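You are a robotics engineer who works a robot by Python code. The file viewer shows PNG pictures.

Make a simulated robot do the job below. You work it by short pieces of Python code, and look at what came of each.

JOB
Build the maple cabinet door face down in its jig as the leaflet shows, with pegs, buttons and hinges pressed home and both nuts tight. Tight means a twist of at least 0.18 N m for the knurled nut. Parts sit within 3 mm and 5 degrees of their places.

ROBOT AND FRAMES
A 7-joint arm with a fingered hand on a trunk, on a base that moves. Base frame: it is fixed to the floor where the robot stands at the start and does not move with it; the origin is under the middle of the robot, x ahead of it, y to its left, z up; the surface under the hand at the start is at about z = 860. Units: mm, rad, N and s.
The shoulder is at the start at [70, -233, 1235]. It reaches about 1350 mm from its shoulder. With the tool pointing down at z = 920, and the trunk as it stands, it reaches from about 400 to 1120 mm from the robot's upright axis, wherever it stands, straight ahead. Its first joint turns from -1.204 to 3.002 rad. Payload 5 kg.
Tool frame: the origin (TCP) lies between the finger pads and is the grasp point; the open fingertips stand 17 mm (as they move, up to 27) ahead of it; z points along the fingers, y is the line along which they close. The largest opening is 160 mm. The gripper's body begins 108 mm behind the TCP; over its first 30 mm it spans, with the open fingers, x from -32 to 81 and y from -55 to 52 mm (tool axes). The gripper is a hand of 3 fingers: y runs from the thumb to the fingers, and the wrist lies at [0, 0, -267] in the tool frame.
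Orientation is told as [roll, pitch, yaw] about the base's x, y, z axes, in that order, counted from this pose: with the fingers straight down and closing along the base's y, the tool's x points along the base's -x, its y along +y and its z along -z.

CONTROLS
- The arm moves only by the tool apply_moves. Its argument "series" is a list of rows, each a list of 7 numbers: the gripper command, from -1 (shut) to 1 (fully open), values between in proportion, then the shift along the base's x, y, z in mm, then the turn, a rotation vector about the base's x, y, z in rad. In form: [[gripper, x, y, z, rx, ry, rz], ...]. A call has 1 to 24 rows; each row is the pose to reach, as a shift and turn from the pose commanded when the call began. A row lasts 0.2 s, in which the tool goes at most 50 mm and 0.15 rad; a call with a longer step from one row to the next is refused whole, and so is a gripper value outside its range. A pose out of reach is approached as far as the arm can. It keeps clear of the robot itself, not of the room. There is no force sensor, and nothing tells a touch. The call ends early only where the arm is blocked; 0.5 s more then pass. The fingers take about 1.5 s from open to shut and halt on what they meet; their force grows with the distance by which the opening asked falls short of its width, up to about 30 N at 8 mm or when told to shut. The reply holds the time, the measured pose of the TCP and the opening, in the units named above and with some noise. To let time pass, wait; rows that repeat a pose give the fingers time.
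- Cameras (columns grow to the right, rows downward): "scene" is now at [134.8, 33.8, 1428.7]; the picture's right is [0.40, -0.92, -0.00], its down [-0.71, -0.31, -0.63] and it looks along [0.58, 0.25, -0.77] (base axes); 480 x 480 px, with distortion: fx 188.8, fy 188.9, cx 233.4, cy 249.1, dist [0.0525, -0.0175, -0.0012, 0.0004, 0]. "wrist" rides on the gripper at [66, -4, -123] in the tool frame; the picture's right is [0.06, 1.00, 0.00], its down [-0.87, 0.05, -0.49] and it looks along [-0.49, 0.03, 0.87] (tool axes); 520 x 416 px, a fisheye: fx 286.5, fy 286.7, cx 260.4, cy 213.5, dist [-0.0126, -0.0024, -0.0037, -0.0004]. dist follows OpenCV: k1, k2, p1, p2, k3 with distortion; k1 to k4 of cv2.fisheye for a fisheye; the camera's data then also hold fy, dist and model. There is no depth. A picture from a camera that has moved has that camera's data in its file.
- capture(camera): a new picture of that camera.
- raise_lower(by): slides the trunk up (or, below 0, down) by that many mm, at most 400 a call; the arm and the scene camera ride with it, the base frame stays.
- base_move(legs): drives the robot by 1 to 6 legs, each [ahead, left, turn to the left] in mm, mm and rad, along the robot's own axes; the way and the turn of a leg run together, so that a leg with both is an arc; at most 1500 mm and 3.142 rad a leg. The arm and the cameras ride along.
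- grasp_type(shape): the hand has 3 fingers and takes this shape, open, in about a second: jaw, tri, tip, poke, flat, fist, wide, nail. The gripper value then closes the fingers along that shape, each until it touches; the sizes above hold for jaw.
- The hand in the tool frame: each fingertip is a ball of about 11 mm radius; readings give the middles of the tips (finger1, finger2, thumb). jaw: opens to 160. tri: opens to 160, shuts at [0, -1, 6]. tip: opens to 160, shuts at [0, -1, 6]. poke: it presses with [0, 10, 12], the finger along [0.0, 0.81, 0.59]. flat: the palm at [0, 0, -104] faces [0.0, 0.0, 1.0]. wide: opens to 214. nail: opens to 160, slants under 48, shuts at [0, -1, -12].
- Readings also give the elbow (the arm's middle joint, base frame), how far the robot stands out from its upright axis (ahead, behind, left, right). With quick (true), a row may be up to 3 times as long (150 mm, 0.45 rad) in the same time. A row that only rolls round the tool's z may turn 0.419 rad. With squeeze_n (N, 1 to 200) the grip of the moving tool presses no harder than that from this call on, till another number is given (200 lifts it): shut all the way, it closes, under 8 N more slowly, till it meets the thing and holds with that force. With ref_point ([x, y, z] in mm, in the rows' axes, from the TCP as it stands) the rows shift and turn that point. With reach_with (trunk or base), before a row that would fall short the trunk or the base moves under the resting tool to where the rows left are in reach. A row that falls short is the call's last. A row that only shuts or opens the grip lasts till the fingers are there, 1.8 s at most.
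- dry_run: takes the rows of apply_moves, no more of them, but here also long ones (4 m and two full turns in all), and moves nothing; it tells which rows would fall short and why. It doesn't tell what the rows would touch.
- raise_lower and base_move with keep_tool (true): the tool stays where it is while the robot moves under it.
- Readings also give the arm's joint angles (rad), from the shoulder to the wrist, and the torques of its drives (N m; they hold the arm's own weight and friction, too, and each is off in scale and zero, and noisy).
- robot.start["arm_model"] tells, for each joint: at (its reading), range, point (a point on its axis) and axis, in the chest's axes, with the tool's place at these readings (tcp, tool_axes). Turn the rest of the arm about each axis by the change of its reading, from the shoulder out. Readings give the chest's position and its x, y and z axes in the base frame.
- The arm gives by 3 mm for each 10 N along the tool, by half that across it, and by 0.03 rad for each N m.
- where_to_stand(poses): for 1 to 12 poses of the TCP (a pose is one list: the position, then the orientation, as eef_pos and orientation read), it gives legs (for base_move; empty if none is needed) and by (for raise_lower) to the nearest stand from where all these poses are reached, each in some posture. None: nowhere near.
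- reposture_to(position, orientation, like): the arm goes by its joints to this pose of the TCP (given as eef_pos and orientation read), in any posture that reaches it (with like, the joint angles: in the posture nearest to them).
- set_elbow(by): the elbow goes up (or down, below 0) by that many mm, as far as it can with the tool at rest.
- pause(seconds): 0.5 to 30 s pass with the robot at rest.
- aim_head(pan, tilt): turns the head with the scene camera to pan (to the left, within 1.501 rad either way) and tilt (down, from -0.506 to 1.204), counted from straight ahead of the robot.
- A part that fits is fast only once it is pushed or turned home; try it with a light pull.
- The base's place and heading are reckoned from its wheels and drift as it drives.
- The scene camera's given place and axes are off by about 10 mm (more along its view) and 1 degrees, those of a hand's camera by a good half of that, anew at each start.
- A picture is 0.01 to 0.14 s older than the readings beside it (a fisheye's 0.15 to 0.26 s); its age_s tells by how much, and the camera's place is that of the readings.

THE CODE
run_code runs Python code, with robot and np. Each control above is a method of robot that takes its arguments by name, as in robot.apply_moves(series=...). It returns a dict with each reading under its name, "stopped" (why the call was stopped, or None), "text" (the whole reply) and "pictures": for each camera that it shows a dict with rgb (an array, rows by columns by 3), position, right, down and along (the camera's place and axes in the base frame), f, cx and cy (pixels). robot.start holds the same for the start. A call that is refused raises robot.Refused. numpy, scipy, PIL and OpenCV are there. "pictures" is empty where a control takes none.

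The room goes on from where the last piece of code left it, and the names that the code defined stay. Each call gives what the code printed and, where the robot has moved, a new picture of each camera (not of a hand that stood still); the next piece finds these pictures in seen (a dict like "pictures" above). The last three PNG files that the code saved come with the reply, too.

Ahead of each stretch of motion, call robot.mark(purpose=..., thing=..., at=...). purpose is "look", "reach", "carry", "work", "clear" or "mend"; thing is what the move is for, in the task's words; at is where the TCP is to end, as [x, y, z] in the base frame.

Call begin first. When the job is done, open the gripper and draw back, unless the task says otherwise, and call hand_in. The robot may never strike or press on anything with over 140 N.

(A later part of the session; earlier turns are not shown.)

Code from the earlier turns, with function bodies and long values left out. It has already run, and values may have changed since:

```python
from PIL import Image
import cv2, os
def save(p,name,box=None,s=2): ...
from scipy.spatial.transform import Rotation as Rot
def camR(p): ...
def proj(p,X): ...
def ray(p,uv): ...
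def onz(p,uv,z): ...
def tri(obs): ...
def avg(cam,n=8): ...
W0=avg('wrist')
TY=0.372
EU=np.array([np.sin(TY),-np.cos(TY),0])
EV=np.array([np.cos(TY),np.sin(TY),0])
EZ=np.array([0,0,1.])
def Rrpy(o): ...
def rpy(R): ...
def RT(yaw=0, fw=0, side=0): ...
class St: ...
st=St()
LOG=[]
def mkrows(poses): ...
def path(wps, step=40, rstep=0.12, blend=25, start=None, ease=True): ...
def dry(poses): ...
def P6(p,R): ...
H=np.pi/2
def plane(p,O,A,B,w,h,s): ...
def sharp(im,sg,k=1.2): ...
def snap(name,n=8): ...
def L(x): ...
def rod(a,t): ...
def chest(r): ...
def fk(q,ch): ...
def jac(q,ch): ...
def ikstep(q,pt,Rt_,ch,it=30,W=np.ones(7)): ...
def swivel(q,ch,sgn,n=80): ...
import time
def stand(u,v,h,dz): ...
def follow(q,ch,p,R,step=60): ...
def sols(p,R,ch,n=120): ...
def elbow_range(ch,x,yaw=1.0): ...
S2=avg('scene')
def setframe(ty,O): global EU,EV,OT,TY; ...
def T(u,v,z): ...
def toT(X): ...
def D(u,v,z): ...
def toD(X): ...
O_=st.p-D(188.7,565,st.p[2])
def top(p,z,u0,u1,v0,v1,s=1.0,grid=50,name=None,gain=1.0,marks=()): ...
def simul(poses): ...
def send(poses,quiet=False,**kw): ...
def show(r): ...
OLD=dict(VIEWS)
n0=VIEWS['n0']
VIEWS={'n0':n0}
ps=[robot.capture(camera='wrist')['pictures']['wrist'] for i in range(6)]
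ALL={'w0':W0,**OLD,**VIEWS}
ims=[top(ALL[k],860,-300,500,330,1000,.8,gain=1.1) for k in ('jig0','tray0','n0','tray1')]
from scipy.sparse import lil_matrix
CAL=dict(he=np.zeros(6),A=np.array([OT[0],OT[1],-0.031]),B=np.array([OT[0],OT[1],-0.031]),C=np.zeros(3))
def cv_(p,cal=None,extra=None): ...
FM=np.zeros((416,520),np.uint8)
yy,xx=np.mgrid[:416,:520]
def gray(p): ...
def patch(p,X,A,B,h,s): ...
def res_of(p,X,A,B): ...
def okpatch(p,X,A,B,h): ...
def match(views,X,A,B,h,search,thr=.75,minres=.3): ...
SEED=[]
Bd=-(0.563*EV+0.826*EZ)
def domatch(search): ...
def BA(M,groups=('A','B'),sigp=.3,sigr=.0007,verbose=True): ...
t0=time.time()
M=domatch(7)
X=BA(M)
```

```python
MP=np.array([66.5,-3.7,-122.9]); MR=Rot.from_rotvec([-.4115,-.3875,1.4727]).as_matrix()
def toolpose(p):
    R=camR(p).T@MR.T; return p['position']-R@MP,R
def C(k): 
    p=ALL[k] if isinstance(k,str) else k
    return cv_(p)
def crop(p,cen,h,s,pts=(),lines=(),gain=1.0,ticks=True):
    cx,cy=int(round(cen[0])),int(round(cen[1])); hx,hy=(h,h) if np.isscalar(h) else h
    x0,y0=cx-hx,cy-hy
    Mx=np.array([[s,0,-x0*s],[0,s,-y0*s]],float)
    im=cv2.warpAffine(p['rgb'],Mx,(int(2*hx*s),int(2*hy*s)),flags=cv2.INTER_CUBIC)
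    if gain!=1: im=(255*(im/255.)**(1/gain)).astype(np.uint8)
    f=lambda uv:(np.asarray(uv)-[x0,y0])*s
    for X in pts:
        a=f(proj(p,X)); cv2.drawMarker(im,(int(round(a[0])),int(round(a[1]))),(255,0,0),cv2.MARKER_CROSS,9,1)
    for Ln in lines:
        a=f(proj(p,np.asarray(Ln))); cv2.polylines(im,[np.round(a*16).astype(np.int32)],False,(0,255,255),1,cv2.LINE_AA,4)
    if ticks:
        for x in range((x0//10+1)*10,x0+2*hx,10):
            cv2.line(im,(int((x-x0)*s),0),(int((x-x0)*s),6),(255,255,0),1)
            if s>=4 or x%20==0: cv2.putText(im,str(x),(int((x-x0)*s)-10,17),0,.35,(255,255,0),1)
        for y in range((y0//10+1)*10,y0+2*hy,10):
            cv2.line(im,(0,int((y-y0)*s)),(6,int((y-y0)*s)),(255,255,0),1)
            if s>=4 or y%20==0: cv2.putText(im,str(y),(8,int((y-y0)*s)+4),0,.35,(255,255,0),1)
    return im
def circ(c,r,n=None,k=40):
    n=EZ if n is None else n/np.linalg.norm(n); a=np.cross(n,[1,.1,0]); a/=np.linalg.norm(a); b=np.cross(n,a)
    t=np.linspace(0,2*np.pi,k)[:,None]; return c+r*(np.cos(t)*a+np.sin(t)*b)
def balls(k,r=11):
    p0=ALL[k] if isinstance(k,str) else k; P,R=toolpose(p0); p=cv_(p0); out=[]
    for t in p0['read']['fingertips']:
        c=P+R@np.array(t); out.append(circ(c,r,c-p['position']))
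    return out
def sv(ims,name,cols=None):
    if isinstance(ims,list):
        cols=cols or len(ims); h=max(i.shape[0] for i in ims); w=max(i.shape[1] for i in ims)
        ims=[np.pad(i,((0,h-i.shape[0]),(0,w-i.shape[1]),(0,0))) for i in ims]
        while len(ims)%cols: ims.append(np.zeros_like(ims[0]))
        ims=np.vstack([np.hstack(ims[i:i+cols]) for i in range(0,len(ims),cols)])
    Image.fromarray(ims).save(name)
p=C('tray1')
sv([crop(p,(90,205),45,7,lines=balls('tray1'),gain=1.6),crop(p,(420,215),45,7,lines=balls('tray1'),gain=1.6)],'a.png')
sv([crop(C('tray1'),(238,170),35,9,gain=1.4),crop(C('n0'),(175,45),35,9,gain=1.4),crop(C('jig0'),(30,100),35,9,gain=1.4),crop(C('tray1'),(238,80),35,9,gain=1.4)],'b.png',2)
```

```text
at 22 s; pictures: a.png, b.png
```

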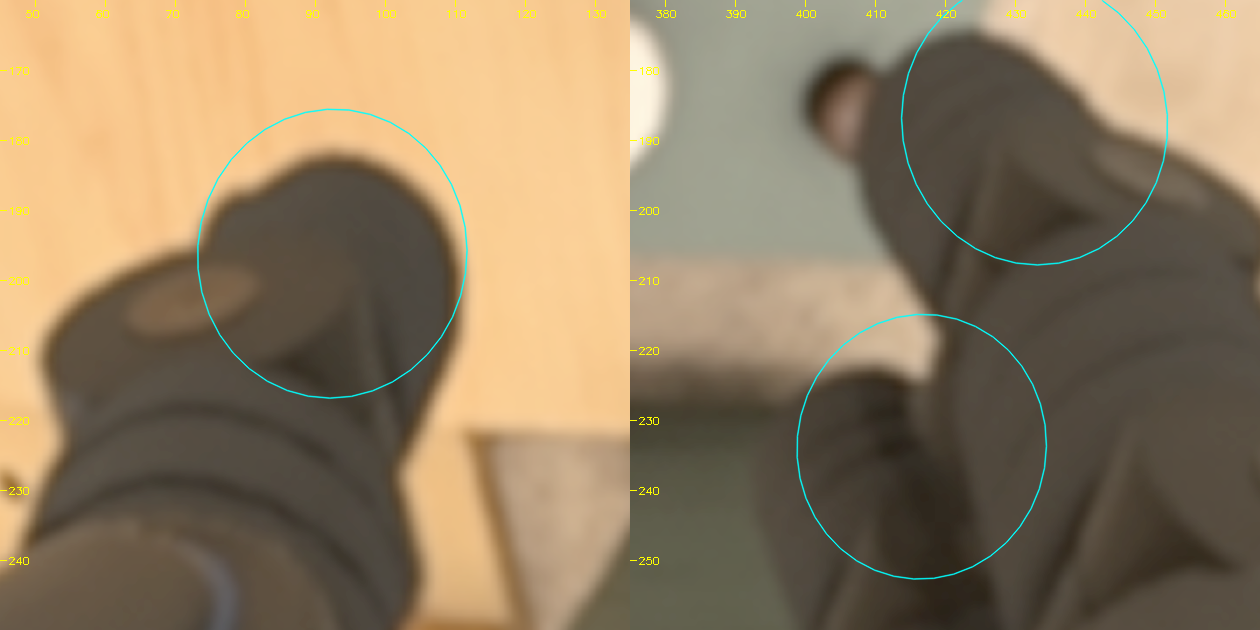

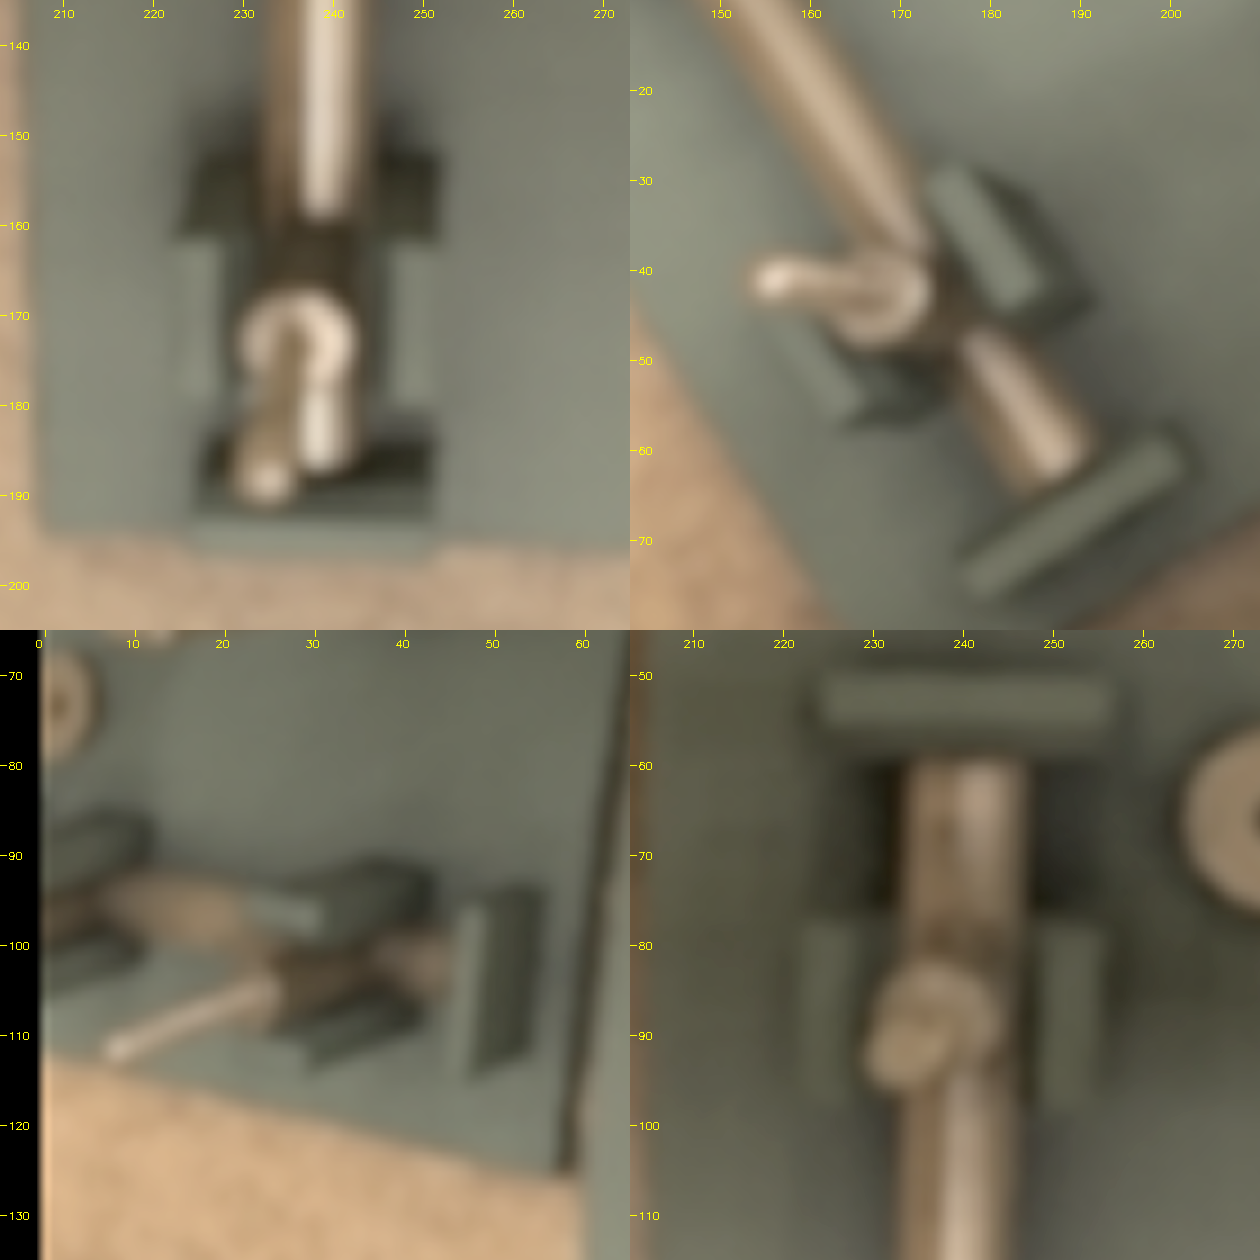

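```python
def tr(**o):
    X,e=tri([(C(k),uv) for k,uv in o.items()]); return toT(X),np.array(e).ravel()
def oz(k,uv,z): return toT(onz(C(k),uv,z))
print('stud tip',tr(tray1=(232.5,188.5),n0=(156,41),jig0=(8,111.5)))
print('post top',tr(tray1=(236,173),n0=(167.5,42.5),jig0=(24,105)))
print('near block top',tr(tray1=(248.7,171),n0=(179.3,36.3),jig0=(26,95.7)))
print('end stop top',tr(tray1=(238,195),n0=(189,67.3),jig0=(47.5,105)))
print('bar end',tr(tray1=(237.5,187),n0=(187.5,62.5),jig0=(44,102.5)))
print('tray corner',tr(tray1=(207.3,194.8),n0=(173,89.5),jig0=(57,125.5)))
print('washer',tr(tray1=(275.5,66.3),jig0=(1.3,73.3)))
for z in (895,900,905): print(z,oz('tray1',[(236,173),(236.7,88.3)],z))
for z in (925,930,935): print(z,oz('tray1',[(232.5,188.5),(233,92)],z))
print('bar',oz('tray1',[(240,59.5),(238.5,140),(237.5,187),(233.3,100),(245.7,100)],872))
sv([crop(C('tray1'),(345,325),35,9,gain=1.4),crop(C('n0'),(390,140),55,5.7,gain=1.4),crop(C('jig0'),(265,25),35,9,gain=1.4),crop(C('jig0'),(175,25),35,9,gain=1.4)],'b.png',2)
sv([top(C(k),z,-10,190,370,480,3.3,grid=20,gain=1.4) for k in ('tray1','n0','w0','w1') for z in (866,890)],'a.png',2)
```

```text
stud tip (array([308.97, 596.76, 937.67]), array([ 0.9, -0.3,  0.2, -0. , -0.1,  0.7]))
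post top (array([309.04, 596.29, 904.15]), array([ 0.8, -0.4,  0.4,  0. , -0.2,  0.7]))
near block top (array([309.48, 584.41, 900.28]), array([ 1.2,  0.1, -0.2, -0.7,  0.2,  1. ]))
end stop top (array([277.5 , 595.14, 885.43]), array([ 0.7, -0.4,  0.5,  0.1, -0.2,  0.8]))
bar end (array([284.8 , 594.49, 883.66]), array([ 2. ,  0.4, -0.7, -1.2,  0.5,  1.6]))
tray corner (array([268.02, 628.18, 867.77]), array([ 2.1, -0.7, -0.6,  0.8, -0.2,  0.9]))
washer (array([405.59, 565.35, 873.76]), array([ 0.3, -0.1,  0. ,  0.2]))
895 [[304.94 597.56 895.  ]
 [384.57 598.88 895.  ]]
900 [[306.96 597.25 900.  ]
 [385.02 598.53 900.  ]]
905 [[308.99 596.93 905.  ]
 [385.46 598.19 905.  ]]
925 [[302.7  598.46 925.  ]
 [384.26 599.54 925.  ]]
930 [[305.05 598.08 930.  ]
 [384.77 599.13 930.  ]]
935 [[307.4  597.7  935.  ]
 [385.28 598.73 935.  ]]
bar [[410.54 598.43 872.  ]
 [331.05 597.22 872.  ]
 [279.74 597.2  872.  ]
 [371.02 603.31 872.  ]
 [371.37 591.58 872.  ]]
at 22 s; pictures: b.png, a.png
```

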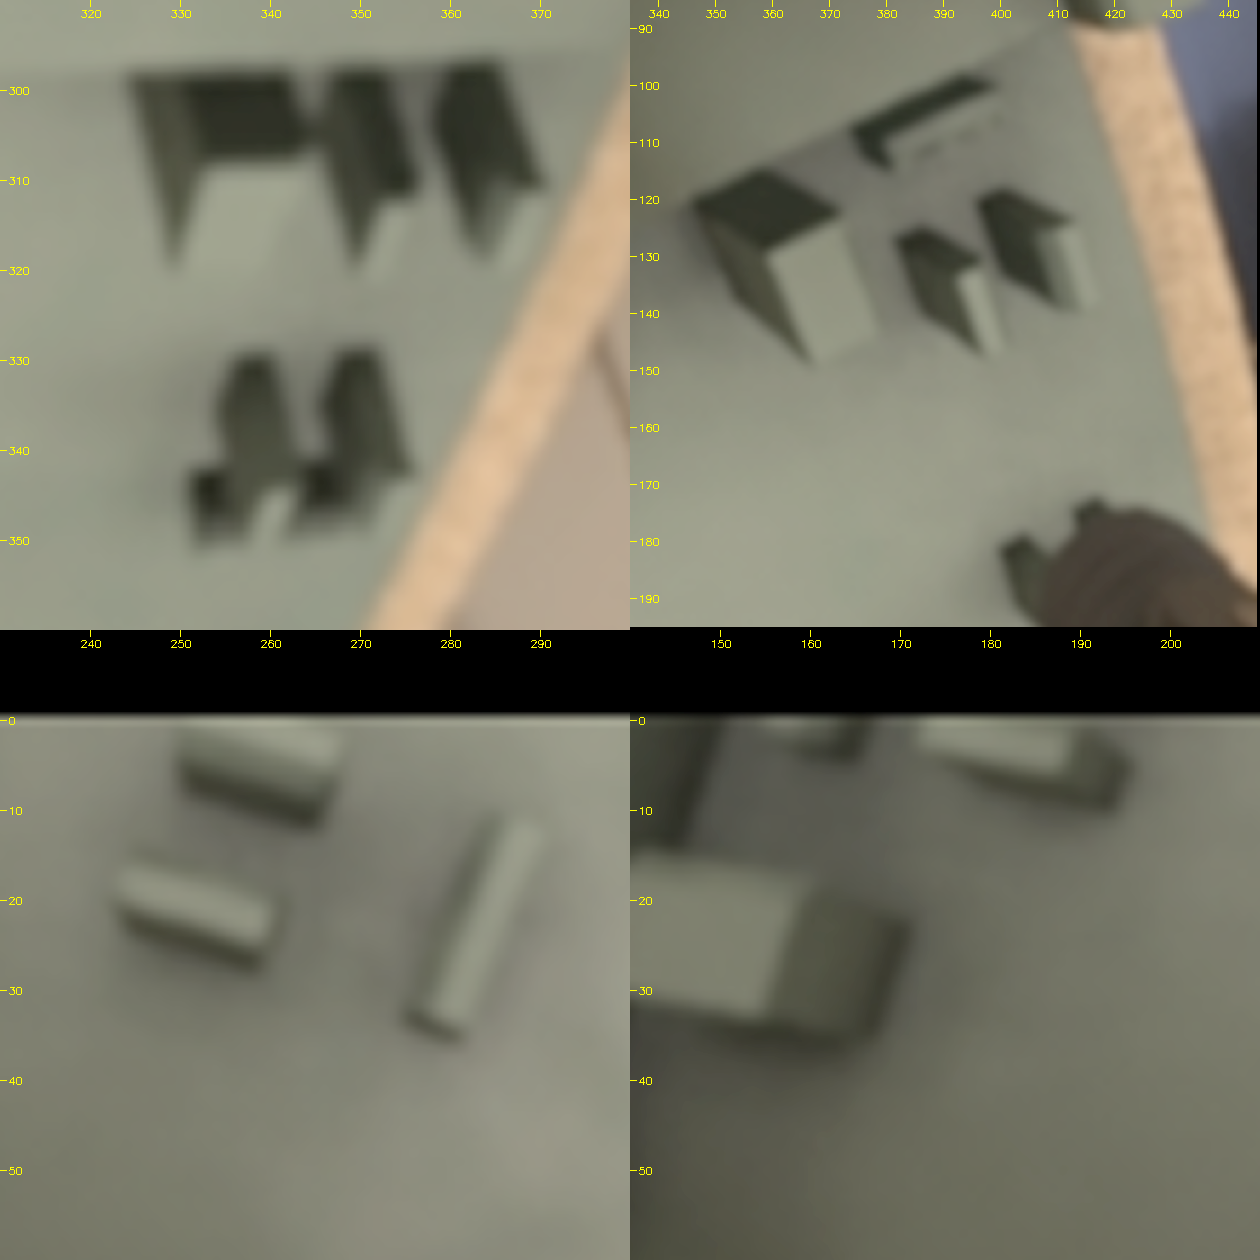

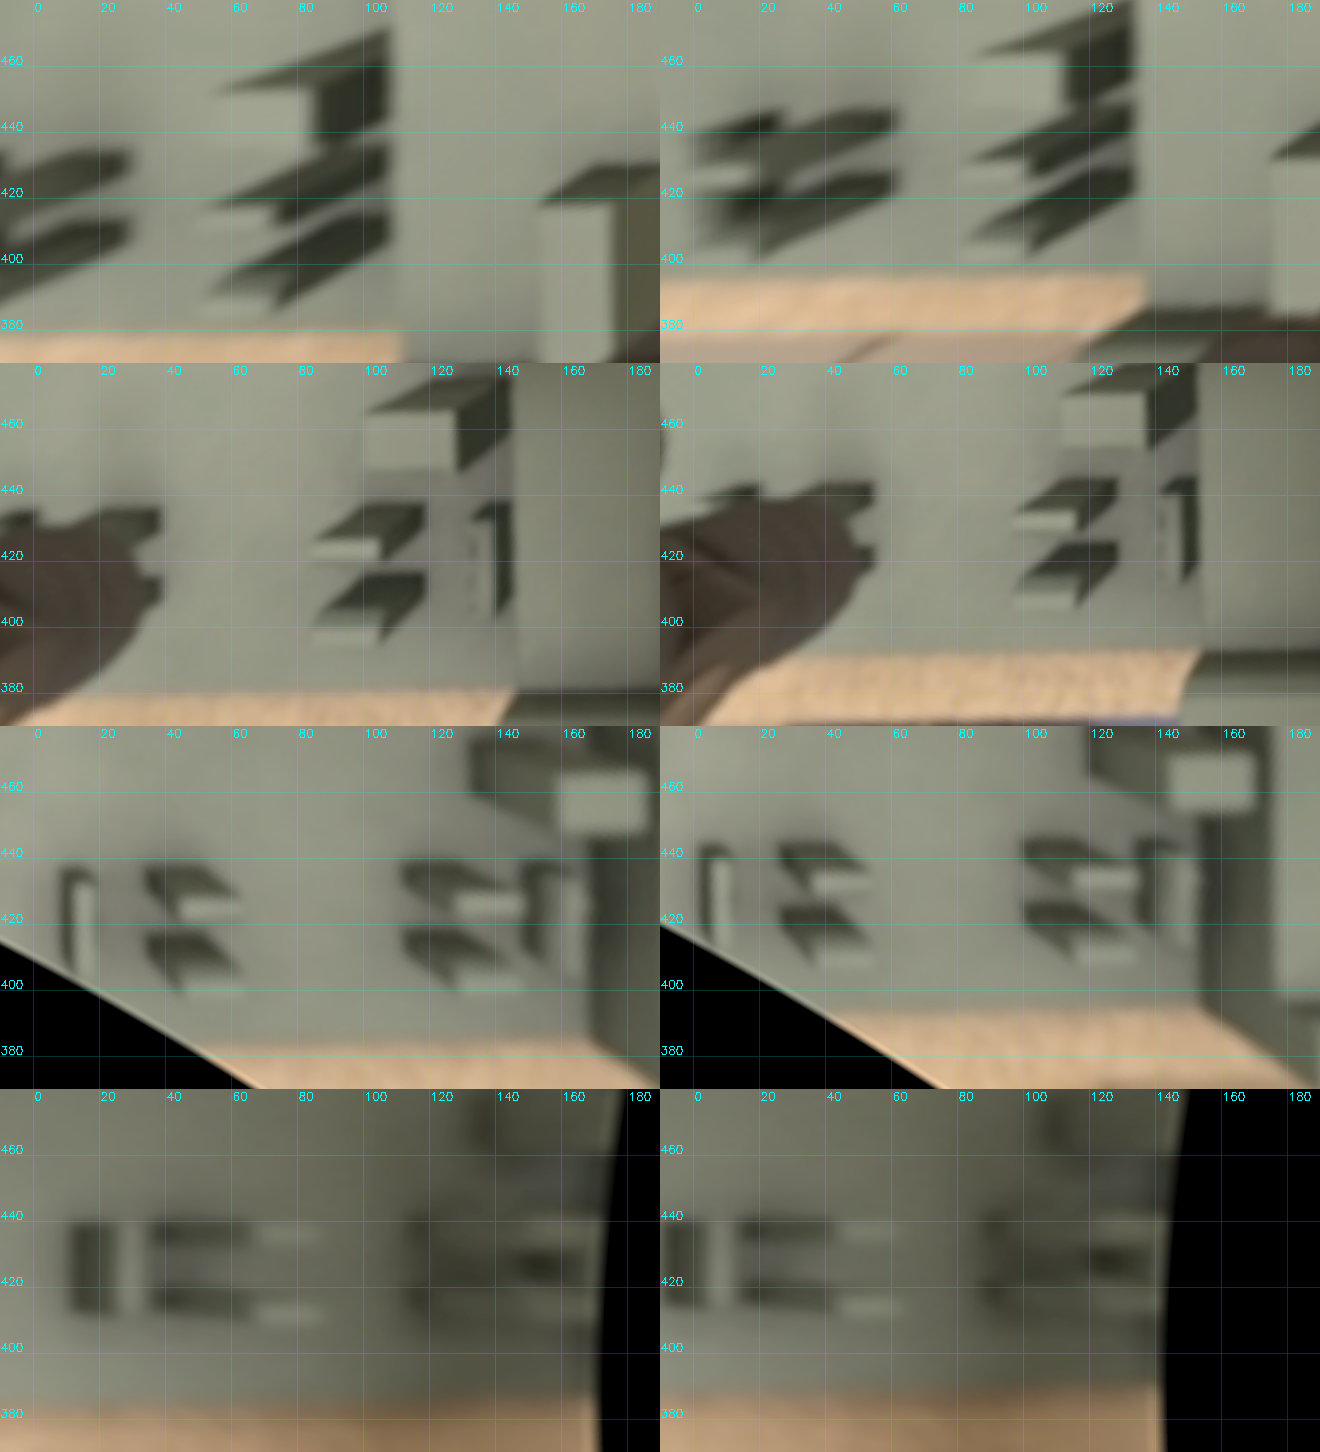

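```python
def G(w): return w/80-1
def snap(name,n=8):
    p=avg('wrist',n); p['read']={k:v for k,v in st.last.items() if k!='pictures'}; p['cmd']=(st.p.copy(),st.R.copy()); p['grp']='C'; VIEWS[name]=p
    P,R=toolpose(p); print(name,'tool',toT(P),'off cmd',toD(P-st.p),'rot',(toD(Rot.from_matrix(R@st.R.T).as_rotvec())*1000).round(1),'tips',p['read']['fingertips'],'w',p['read']['width']); return p
def C(k):
    p=(VIEWS[k] if k in VIEWS else ALL[k]) if isinstance(k,str) else k
    return cv_(p)
def balls(k,r=11):
    p0=VIEWS[k]; P,R=toolpose(p0); p=cv_(p0); out=[]
    for t in p0['read']['fingertips']:
        c=P+R@np.array(t); out.append(circ(c,r,c-p['position']))
    return out
Rh=RT(H+0.016)
send(path([(T(347.2,597.3,950),Rh,G(30))],step=20)); snap('h1')
p=C('h1')
sv([crop(p,(260,180),(130,130),4.5,lines=balls('h1'),pts=[T(309,596.5,904),T(385.3,598,904),T(309,596.5,937),T(385.3,598,937),T(347.2,597.3,874)],gain=1.4)],'a.png')
```

```text
t 23.8 T [347.21 597.25 951.6 ] cmd [347.2 597.3 950. ] rot err mrad [-2.  2.  1.] w 64.2 elbow [ 398.  169. 1401.] q [ 2.3   0.52 -2.32  1.61 -1.22  0.61 -1.05] tq [48.77, -8.46, 15.71, -8.22, -0.01, 0.13, 0.22]
h1 tool [345.69 596.37 951.11] off cmd [-1.51 -0.93  1.11] rot [-2.9  3.3  3.8] tips [[14.5, 35.6, 5.8], [-15.9, 36.1, 5.4], [-0.4, -50.7, 5.3]] w 64.2
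at 24 s; pictures: scene, wrist, a.png
```

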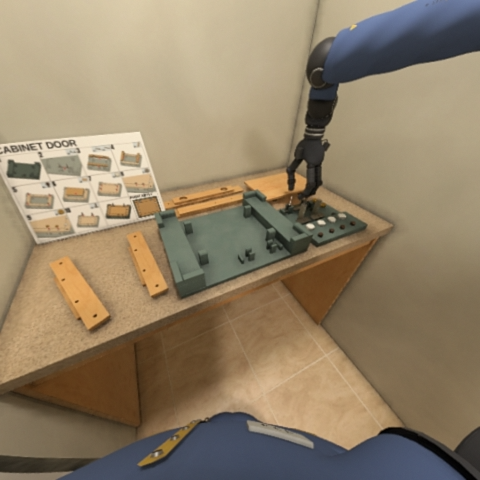

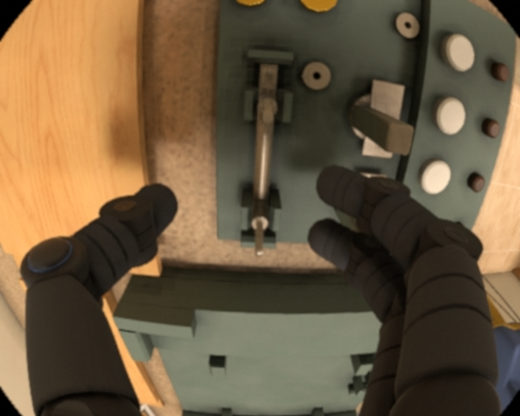

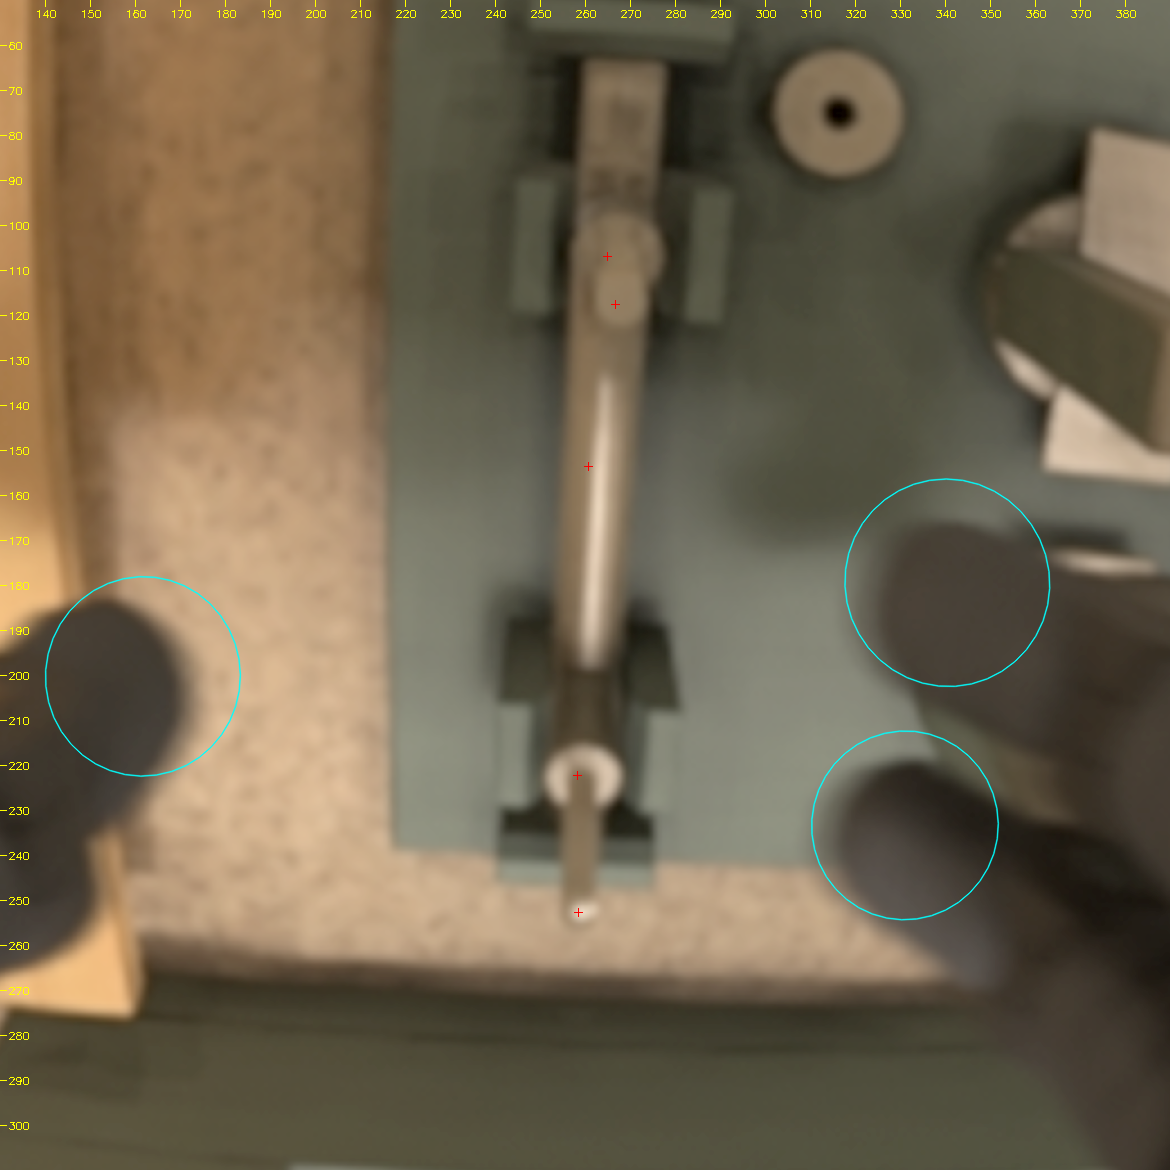

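```python
r=robot.pause(seconds=0.5); st.last=r; show(r); snap('h1')
S3=avg('scene')
sv([crop(S3,(310,175),(50,60),8,gain=1.5)],'a.png')
sv([crop(C('h1'),(260,208),(260,208),2.6,lines=balls('h1'),gain=1.6)],'b.png')
sv([crop(C('tray1'),(318,135),(45,75),8,gain=1.3),crop(C('jig0'),(30,50),(35,45),8,gain=1.3)],'c.png')
```

```text
t 24.9 T [347.24 597.34 951.6 ] cmd [347.2 597.3 950. ] rot err mrad [-2.  2.  1.] w 31.9 elbow [ 398.  169. 1401.] q [ 2.3   0.52 -2.32  1.61 -1.22  0.61 -1.05] tq [49.05, -8.99, 16.26, -8.43, -0.1, 0.19, 0.17]
h1 tool [345.68 596.41 951.13] off cmd [-1.52 -0.89  1.13] rot [-2.9  3.2  3.7] tips [[14.6, 22.8, 5.5], [-14.5, 23.1, 5.8], [-0.3, -27.1, 4.3]] w 31.9
at 25 s; pictures: scene, wrist, a.png, b.png, c.png
```

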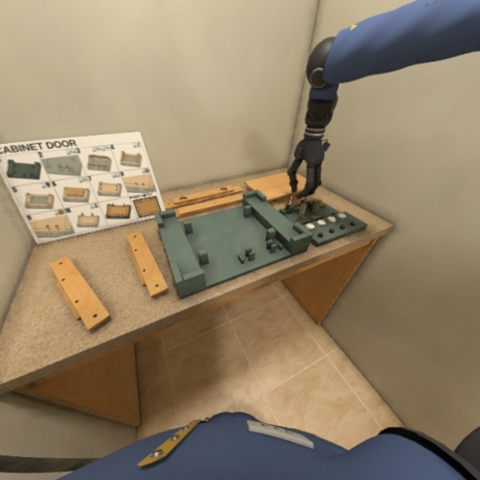

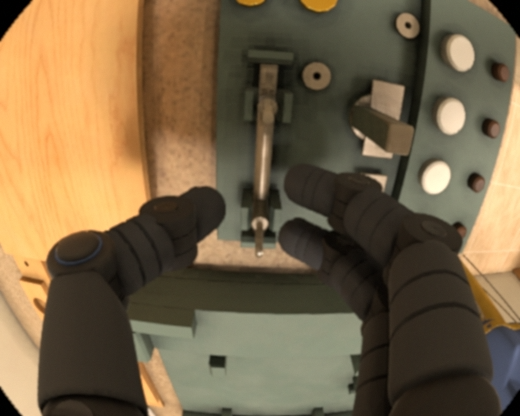

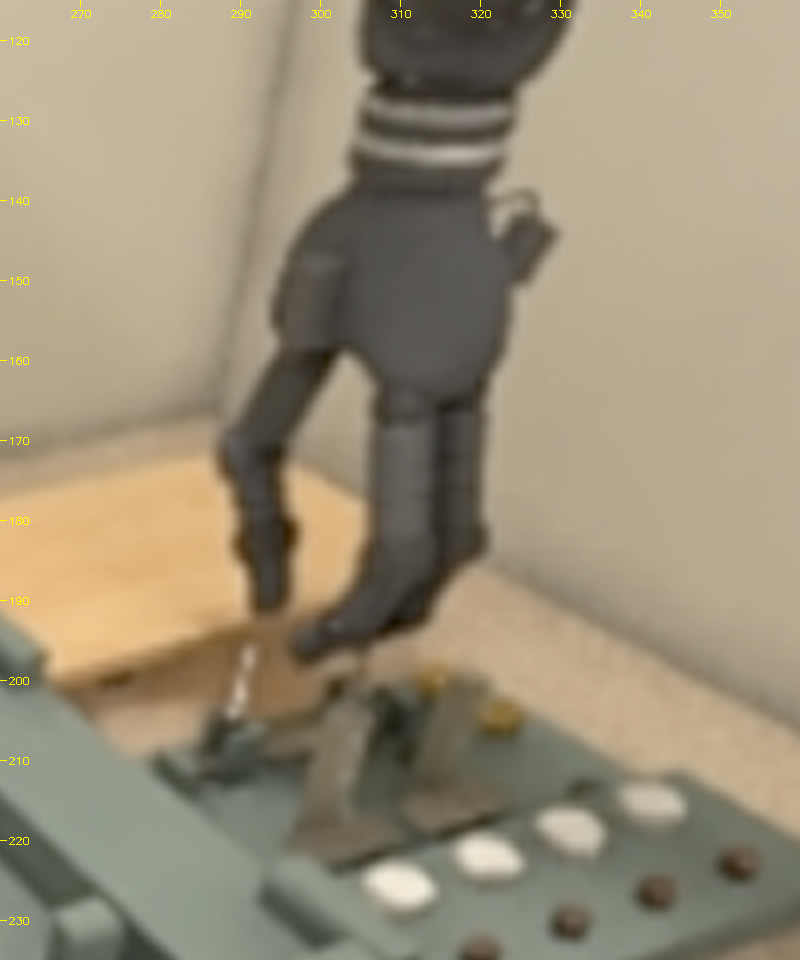

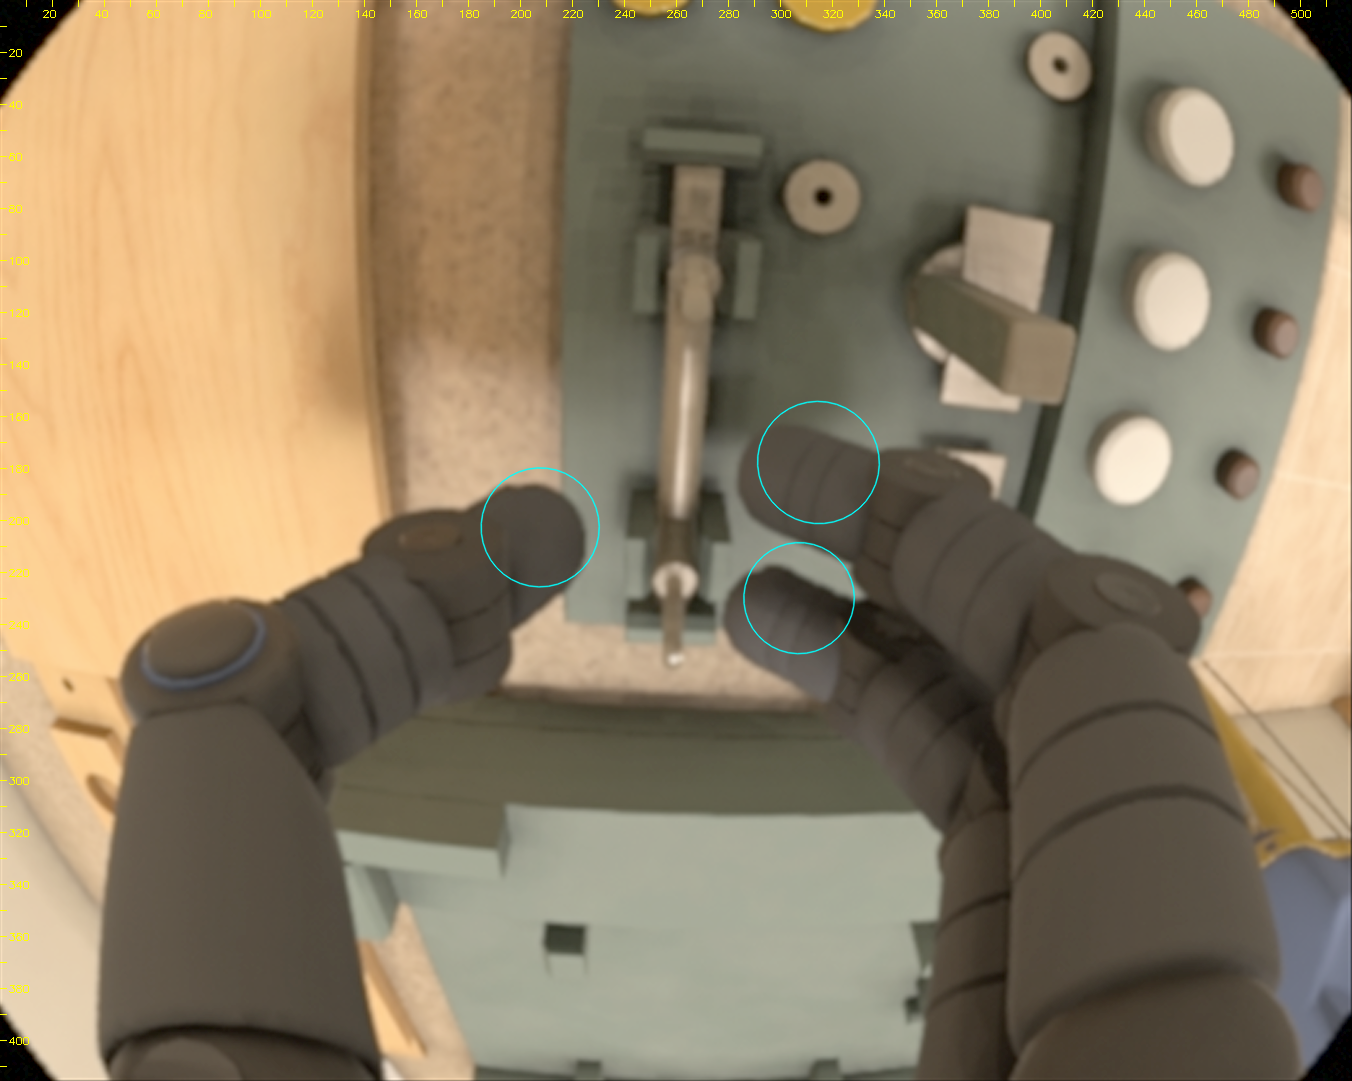

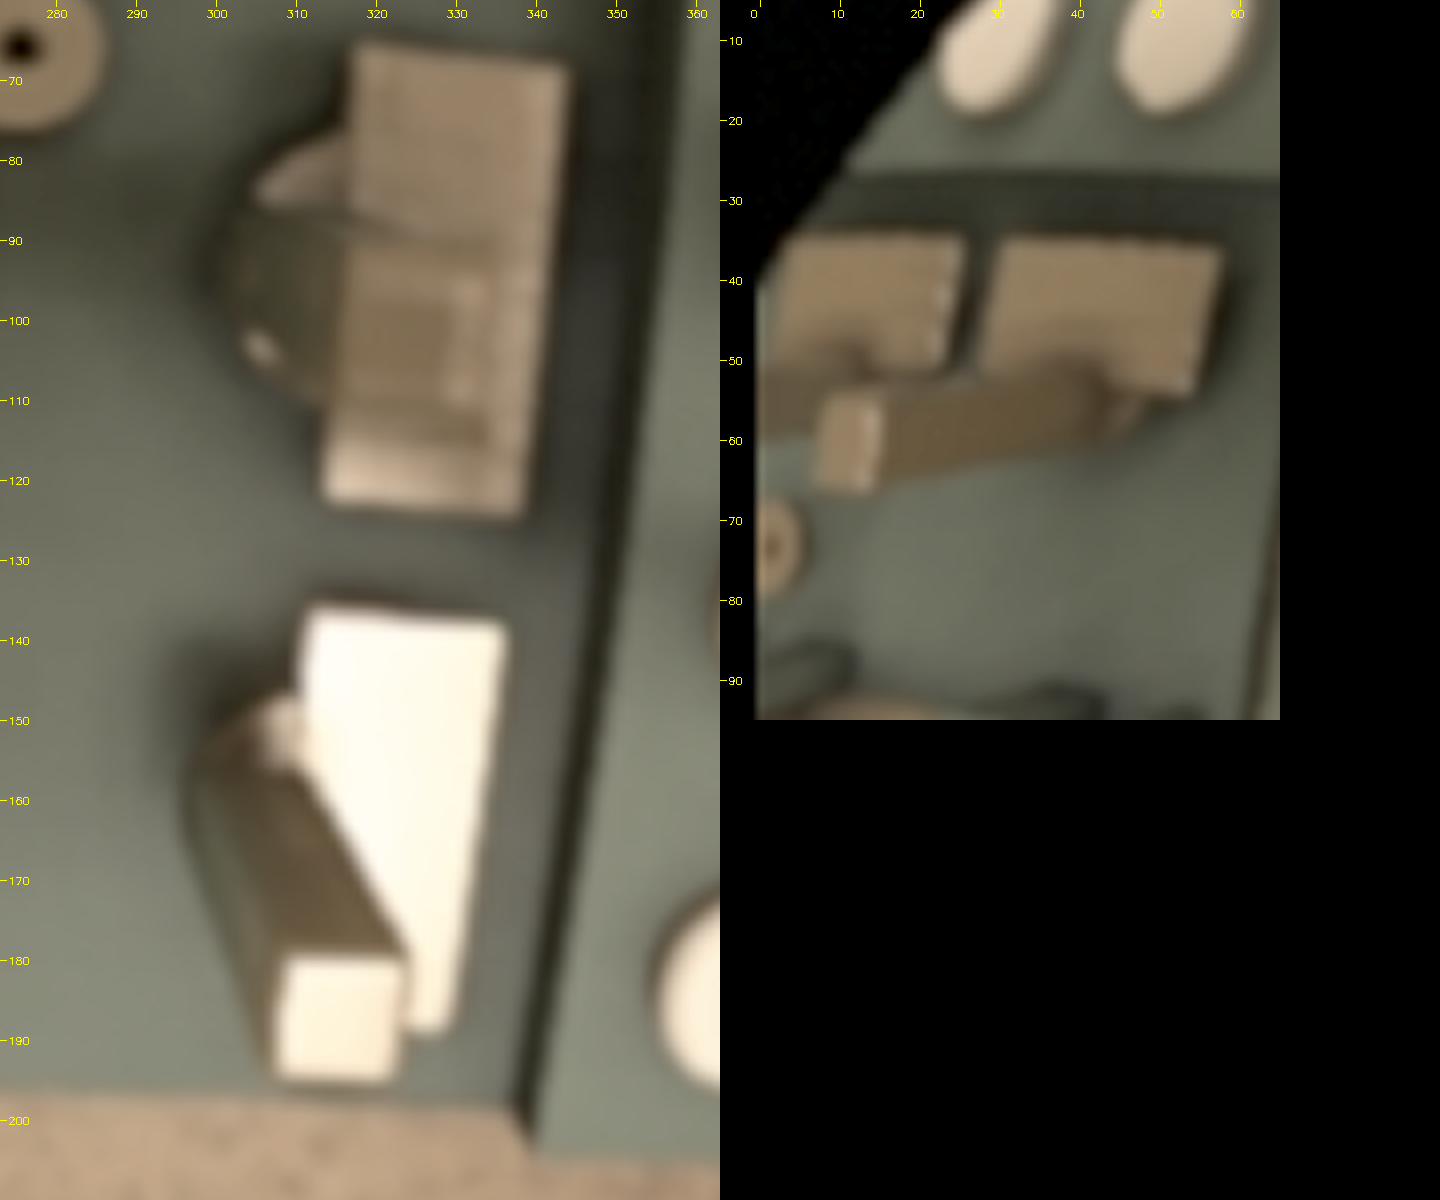

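```python
def tr(**o):
    X,e=tri([(C(k),uv) for k,uv in o.items()]); return toT(X),np.array(e).ravel()
def intool(k,uv,x=None,z=None,y=None):
    p=C(k); P,R=toolpose(VIEWS[k]); o=R.T@(p['position']-P); d=R.T@ray(p,uv)[0]
    i,val=(0,x) if x is not None else ((2,z) if z is not None else (1,y))
    return o+d*(val-o[i])/d[i]
print('hinge1 top',tr(tray1=(315.3,187.3),jig0=(10.7,60.5)))
print('hinge2 top',tr(tray1=(324,103),h1=(399,138)))
print('plate2 corner',tr(tray1=(344,68.3),h1=(404,85.5)),tr(tray1=(317.2,65.3),h1=(372.5,78.8)))
print('washer',tr(tray1=(275.5,66.3),h1=(316.3,75.2),jig0=(1.3,73.3)))
print('f1 mid joint',intool('h1',(433,229),x=26),'dist',intool('h1',(358,180),x=25),'outer',intool('h1',(461,240),x=20))
print('th mid joint',intool('h1',(78,248),x=13),'dist',intool('h1',(165,207),x=11),'outer',intool('h1',(47,262),x=8))
print('tips',intool('h1',(302,182),x=14.6),intool('h1',(296,235),x=-14.5),intool('h1',(207,204),x=0))
print('cam in tool',intool('h1',(260,208),x=64))
P,R=toolpose(VIEWS['h1']); print(R.T@(C('h1')['position']-P))
```

```text
hinge1 top (array([313.88, 530.53, 939.16]), array([ 0.5, -0.1,  0. ,  0.3]))
hinge2 top (array([383.05, 532.51, 940.11]), array([ 0.4, -1.2, -0.8,  1.8]))
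plate2 corner (array([410.66, 503.2 , 881.45]), array([-0. ,  0.1,  0. , -0.1])) (array([410.12, 529.28, 884.96]), array([ 0. , -0. , -0. ,  0.1]))
washer (array([405.74, 565.15, 873.79]), array([ 0.5, -0.2, -0.7,  0.3, -0. ,  0. ]))
f1 mid joint [ 26.    47.66 -54.94] dist [ 25.    34.19 -19.39] outer [ 20.    65.19 -51.95]
th mid joint [ 13.   -60.96 -54.12] dist [ 11.   -39.66 -21.77] outer [  8.   -75.11 -57.58]
tips [14.6  15.95 -0.49] [-14.5   16.69   0.75] [  0.   -27.05   2.35]
cam in tool [  64.     -5.93 -116.25]
[  63.98   -5.93 -116.21]
at 25 s; pictures: none, as the robot has not moved
```

```python
def fmask(p):
    a=p['rgb'].astype(int); m=((a.max(2)<95)&(a[...,0]>=a[...,1]-1)).astype(np.uint8)
    m=cv2.morphologyEx(m,cv2.MORPH_OPEN,np.ones((5,5),np.uint8)); m=cv2.morphologyEx(m,cv2.MORPH_CLOSE,np.ones((9,9),np.uint8))
    n,lab=cv2.connectedComponents(m); keep=np.isin(lab,[l for l in np.unique(lab[-3:,:]) if l>0])
    m=cv2.dilate(keep.astype(np.uint8),np.ones((11,11),np.uint8)); m[np.hypot(xx-260,yy-213)>298]=1; return m
def addview(k): VIEWS[k]['mask']=fmask(VIEWS[k]); ALL[k]=VIEWS[k]
addview('h1')
for u,v,z in [(405.7,565.2,873.8),(455,504,873.8),(352,458,890),(402,458,890),(452,459,890)]: SEED.append(['tray',T(u,v,z),EU,EV,14])
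for u in range(270,480,20): SEED.append(['tab',T(u,655,860),EU,EV,12])
for (i,o),x in zip(M,X): SEED[i][1]=x
M=domatch(5); X=BA(M,sigp=1,sigr=.002)
for (i,o),x in zip(M,X):
    if SEED[i][0] in('tray','pan'): print(SEED[i][0],toT(x),list(o))
for k,p in ALL.items():
    if 'read' in p:
        P,R=toolpose(p); Rr=Rrpy(p['read']['orientation'])
        print(k,'reading minus camera-derived',(p['read']['eef_pos']+Rr@MP)-p['position'],Rot.from_matrix(Rr@R.T).as_rotvec()*1000)
Image.fromarray(VIEWS['h1']['mask']*255).save('a.png')
```

```text
he [-2.19 -0.55  5.22 -2.85  1.   10.39] sd [1.79 1.57 1.74 1.99 1.88 2.52] [('A', array([-1.82, -3.12, -5.92])), ('B', array([ -3.95,  -3.65, -22.61]))]
  w0 83 med px 0.06 [-0.   -0.    0.43  0.39  1.16 -0.  ]
  leaf 53 med px 0.06 [ 0.6  -0.49 -0.5  -0.91 -0.73 -0.1 ]
  w1 99 med px 0.05 [-1.15 -0.11  0.46 -1.3   0.53  0.91]
  jig0 30 med px 0.12 [ 0.96  0.62  1.01  3.64 -2.49 -2.16]
  tray0 42 med px 0.08 [-0.41 -0.01 -0.2  -0.6  -0.15  1.04]
  n0 40 med px 0.06 [-0.06  0.5  -0.91 -1.58 -0.38 -0.17]
  tray1 27 med px 0.05 [-0.31  0.07 -0.64 -0.86  1.87  0.24]
  h1 12 med px 0.04 [ 0.65 -0.31  0.21  0.06 -0.43 -0.88]
table z [860.05 860.97 862.05]
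pan [280.92 740.54 896.75] ['tray0', 'n0']
pan [324.49 814.74 900.71] ['tray1', 'n0']
pan [363.49 740.08 900.95] ['h1', 'tray1', 'tray0', 'n0']
pan [362.94 814.98 900.73] ['tray1', 'tray0', 'n0']
pan [402.05 699.72 902.87] ['h1', 'tray1']
tray [302.91 455.99 892.47] ['tray1', 'w0']
leaf reading minus camera-derived [ 0.47 -1.81  0.2 ] [ 0.28 -1.62  0.09]
jig0 reading minus camera-derived [ 0.19  0.18 -0.03] [ 0.28 -0.97 -0.79]
tray0 reading minus camera-derived [-0.12  0.31 -0.29] [-0.66 -0.03 -0.02]
n0 reading minus camera-derived [ 0.14  0.13 -0.68] [-0.3  -1.92 -1.55]
tray1 reading minus camera-derived [0.77 0.56 1.03] [-1.88  0.93  1.85]
h1 reading minus camera-derived [ 1.1  -1.13  0.56] [-0.84 -1.21 -2.46]
at 25 s; pictures: a.png
```

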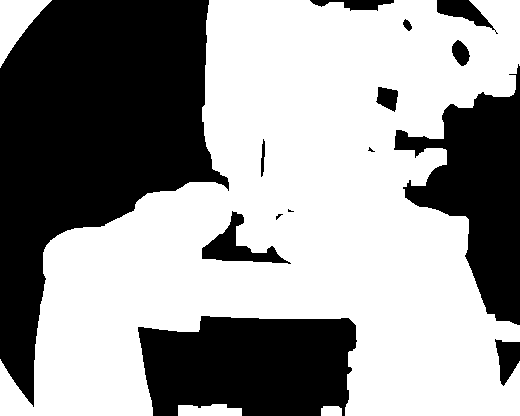

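```python
def fmask(p):
    a=cv2.GaussianBlur(p['rgb'],(0,0),1.5).astype(int); m=((a.max(2)<80)&(a[...,0]>=a[...,1]+2)&(a[...,1]-a[...,2]<9)).astype(np.uint8)
    m=cv2.morphologyEx(m,cv2.MORPH_OPEN,np.ones((5,5),np.uint8)); m=cv2.morphologyEx(m,cv2.MORPH_CLOSE,np.ones((9,9),np.uint8))
    n,lab=cv2.connectedComponents(m); keep=np.isin(lab,[l for l in np.unique(lab[-3:,:]) if l>0])
    m=cv2.dilate(keep.astype(np.uint8),np.ones((11,11),np.uint8)); m[np.hypot(xx-260,yy-213)>298]=1; return m
addview('h1')
send(path([(T(349.3,596.5,900),Rh,G(26))],step=18)+path([(T(349.3,596.5,884),Rh,G(26))],step=7,start=(T(349.3,596.5,900),Rh,G(26)))); snap('h2')
sv([crop(C('h2'),(260,208),(260,208),2.6,lines=balls('h2'),gain=1.6)],'b.png')
```

```text
t 26.8 T [347.98 597.61 886.5 ] cmd [349.3 596.5 884. ] rot err mrad [-0.  3.  3.] w 26.7 elbow [ 425.  174. 1352.] q [ 2.2   0.56 -2.26  1.63 -1.21  0.5  -1.03] tq [46.42, -8.26, 15.53, -5.46, 0.05, 0.53, 0.25]
h2 tool [347.97 597.81 887.02] off cmd [-1.33  1.31  3.02] rot [0.4 1.9 2.9] tips [[14.6, 22.8, 5.5], [-14.5, 23.1, 5.8], [-0.2, -24.7, 5.1]] w 26.7
at 27 s; pictures: scene, wrist, b.png
```

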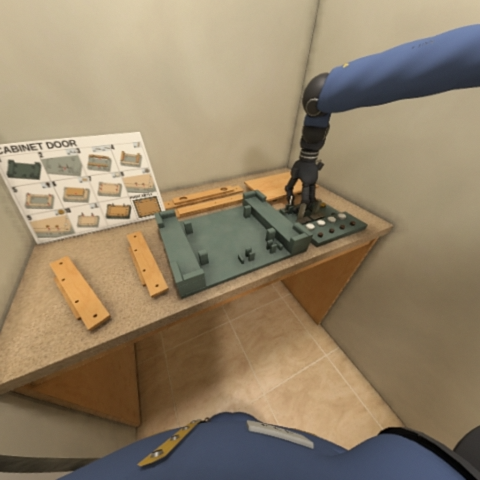

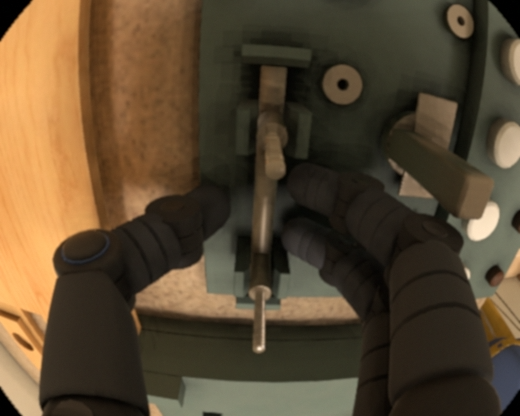

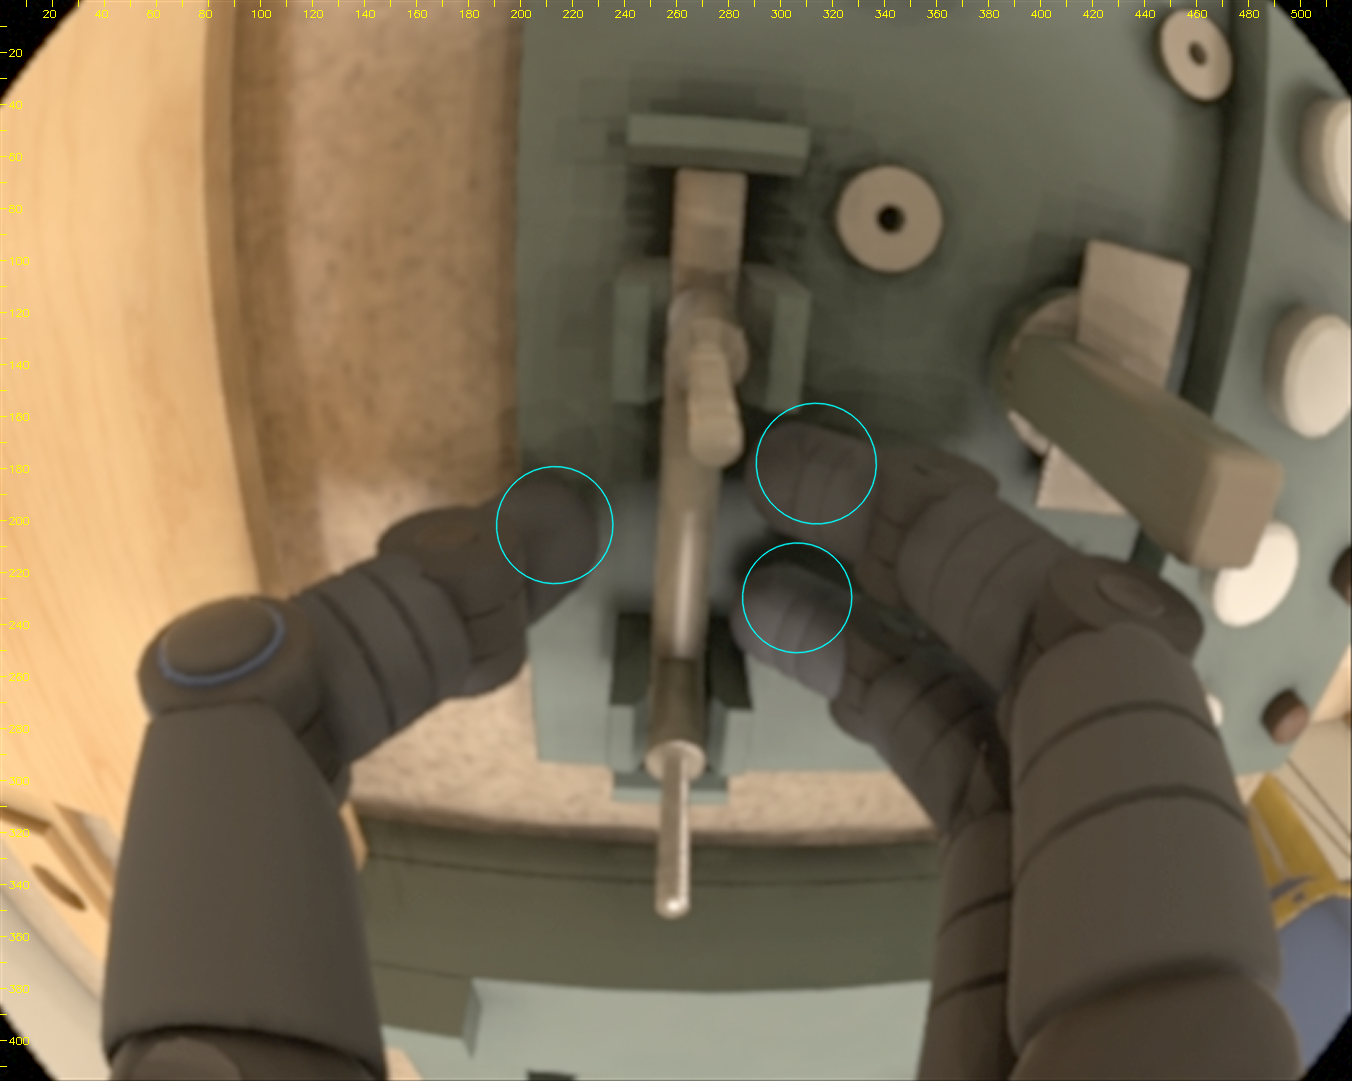

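```python
S4=avg('scene',12)
sv([crop(S2,(310,205),(30,30),11,gain=1.5),crop(S4,(310,205),(30,30),11,gain=1.5)],'a.png')
sv([crop(C('h1'),(300,215),(100,70),6,gain=2),crop(C('h2'),(300,215),(100,70),6,gain=2)],'b.png',1)
print('washer',tr(tray1=(275.5,66.3),h1=(316.3,75.2),h2=(342,84)))
print('hinge2 top',tr(h1=(399,138),h2=(473,195)))
print('stud',tr(h1=(259.3,252.5),h2=(258.3,347.5),n0=(156,41)),tr(h1=(259.5,222.3),h2=(259.3,292),n0=(167.5,42.5)))
print('tray corner',tr(h1=(217.3,238.7),h2=(207,292.3),n0=(173,89.5)))
```

```text
washer (array([407.42, 565.36, 872.21]), array([ 0.5, -0.4, -1.5, -0.6,  1.1,  1.6]))
hinge2 top (array([383.19, 526.62, 931.61]), array([ 0.2, -0.3, -0.3,  0.5]))
stud (array([310.5 , 596.98, 938.21]), array([-1.6, -1.1,  2.2,  1.2,  0.2,  0.2])) (array([310.72, 596.55, 905.31]), array([-1.2, -1. ,  1.8,  1.1,  0.1,  0.2]))
tray corner (array([269.62, 628.77, 868.27]), array([ 0.1, -1.3,  2.2,  0.9, -1. ,  1.1]))
at 27 s; pictures: a.png, b.png
```

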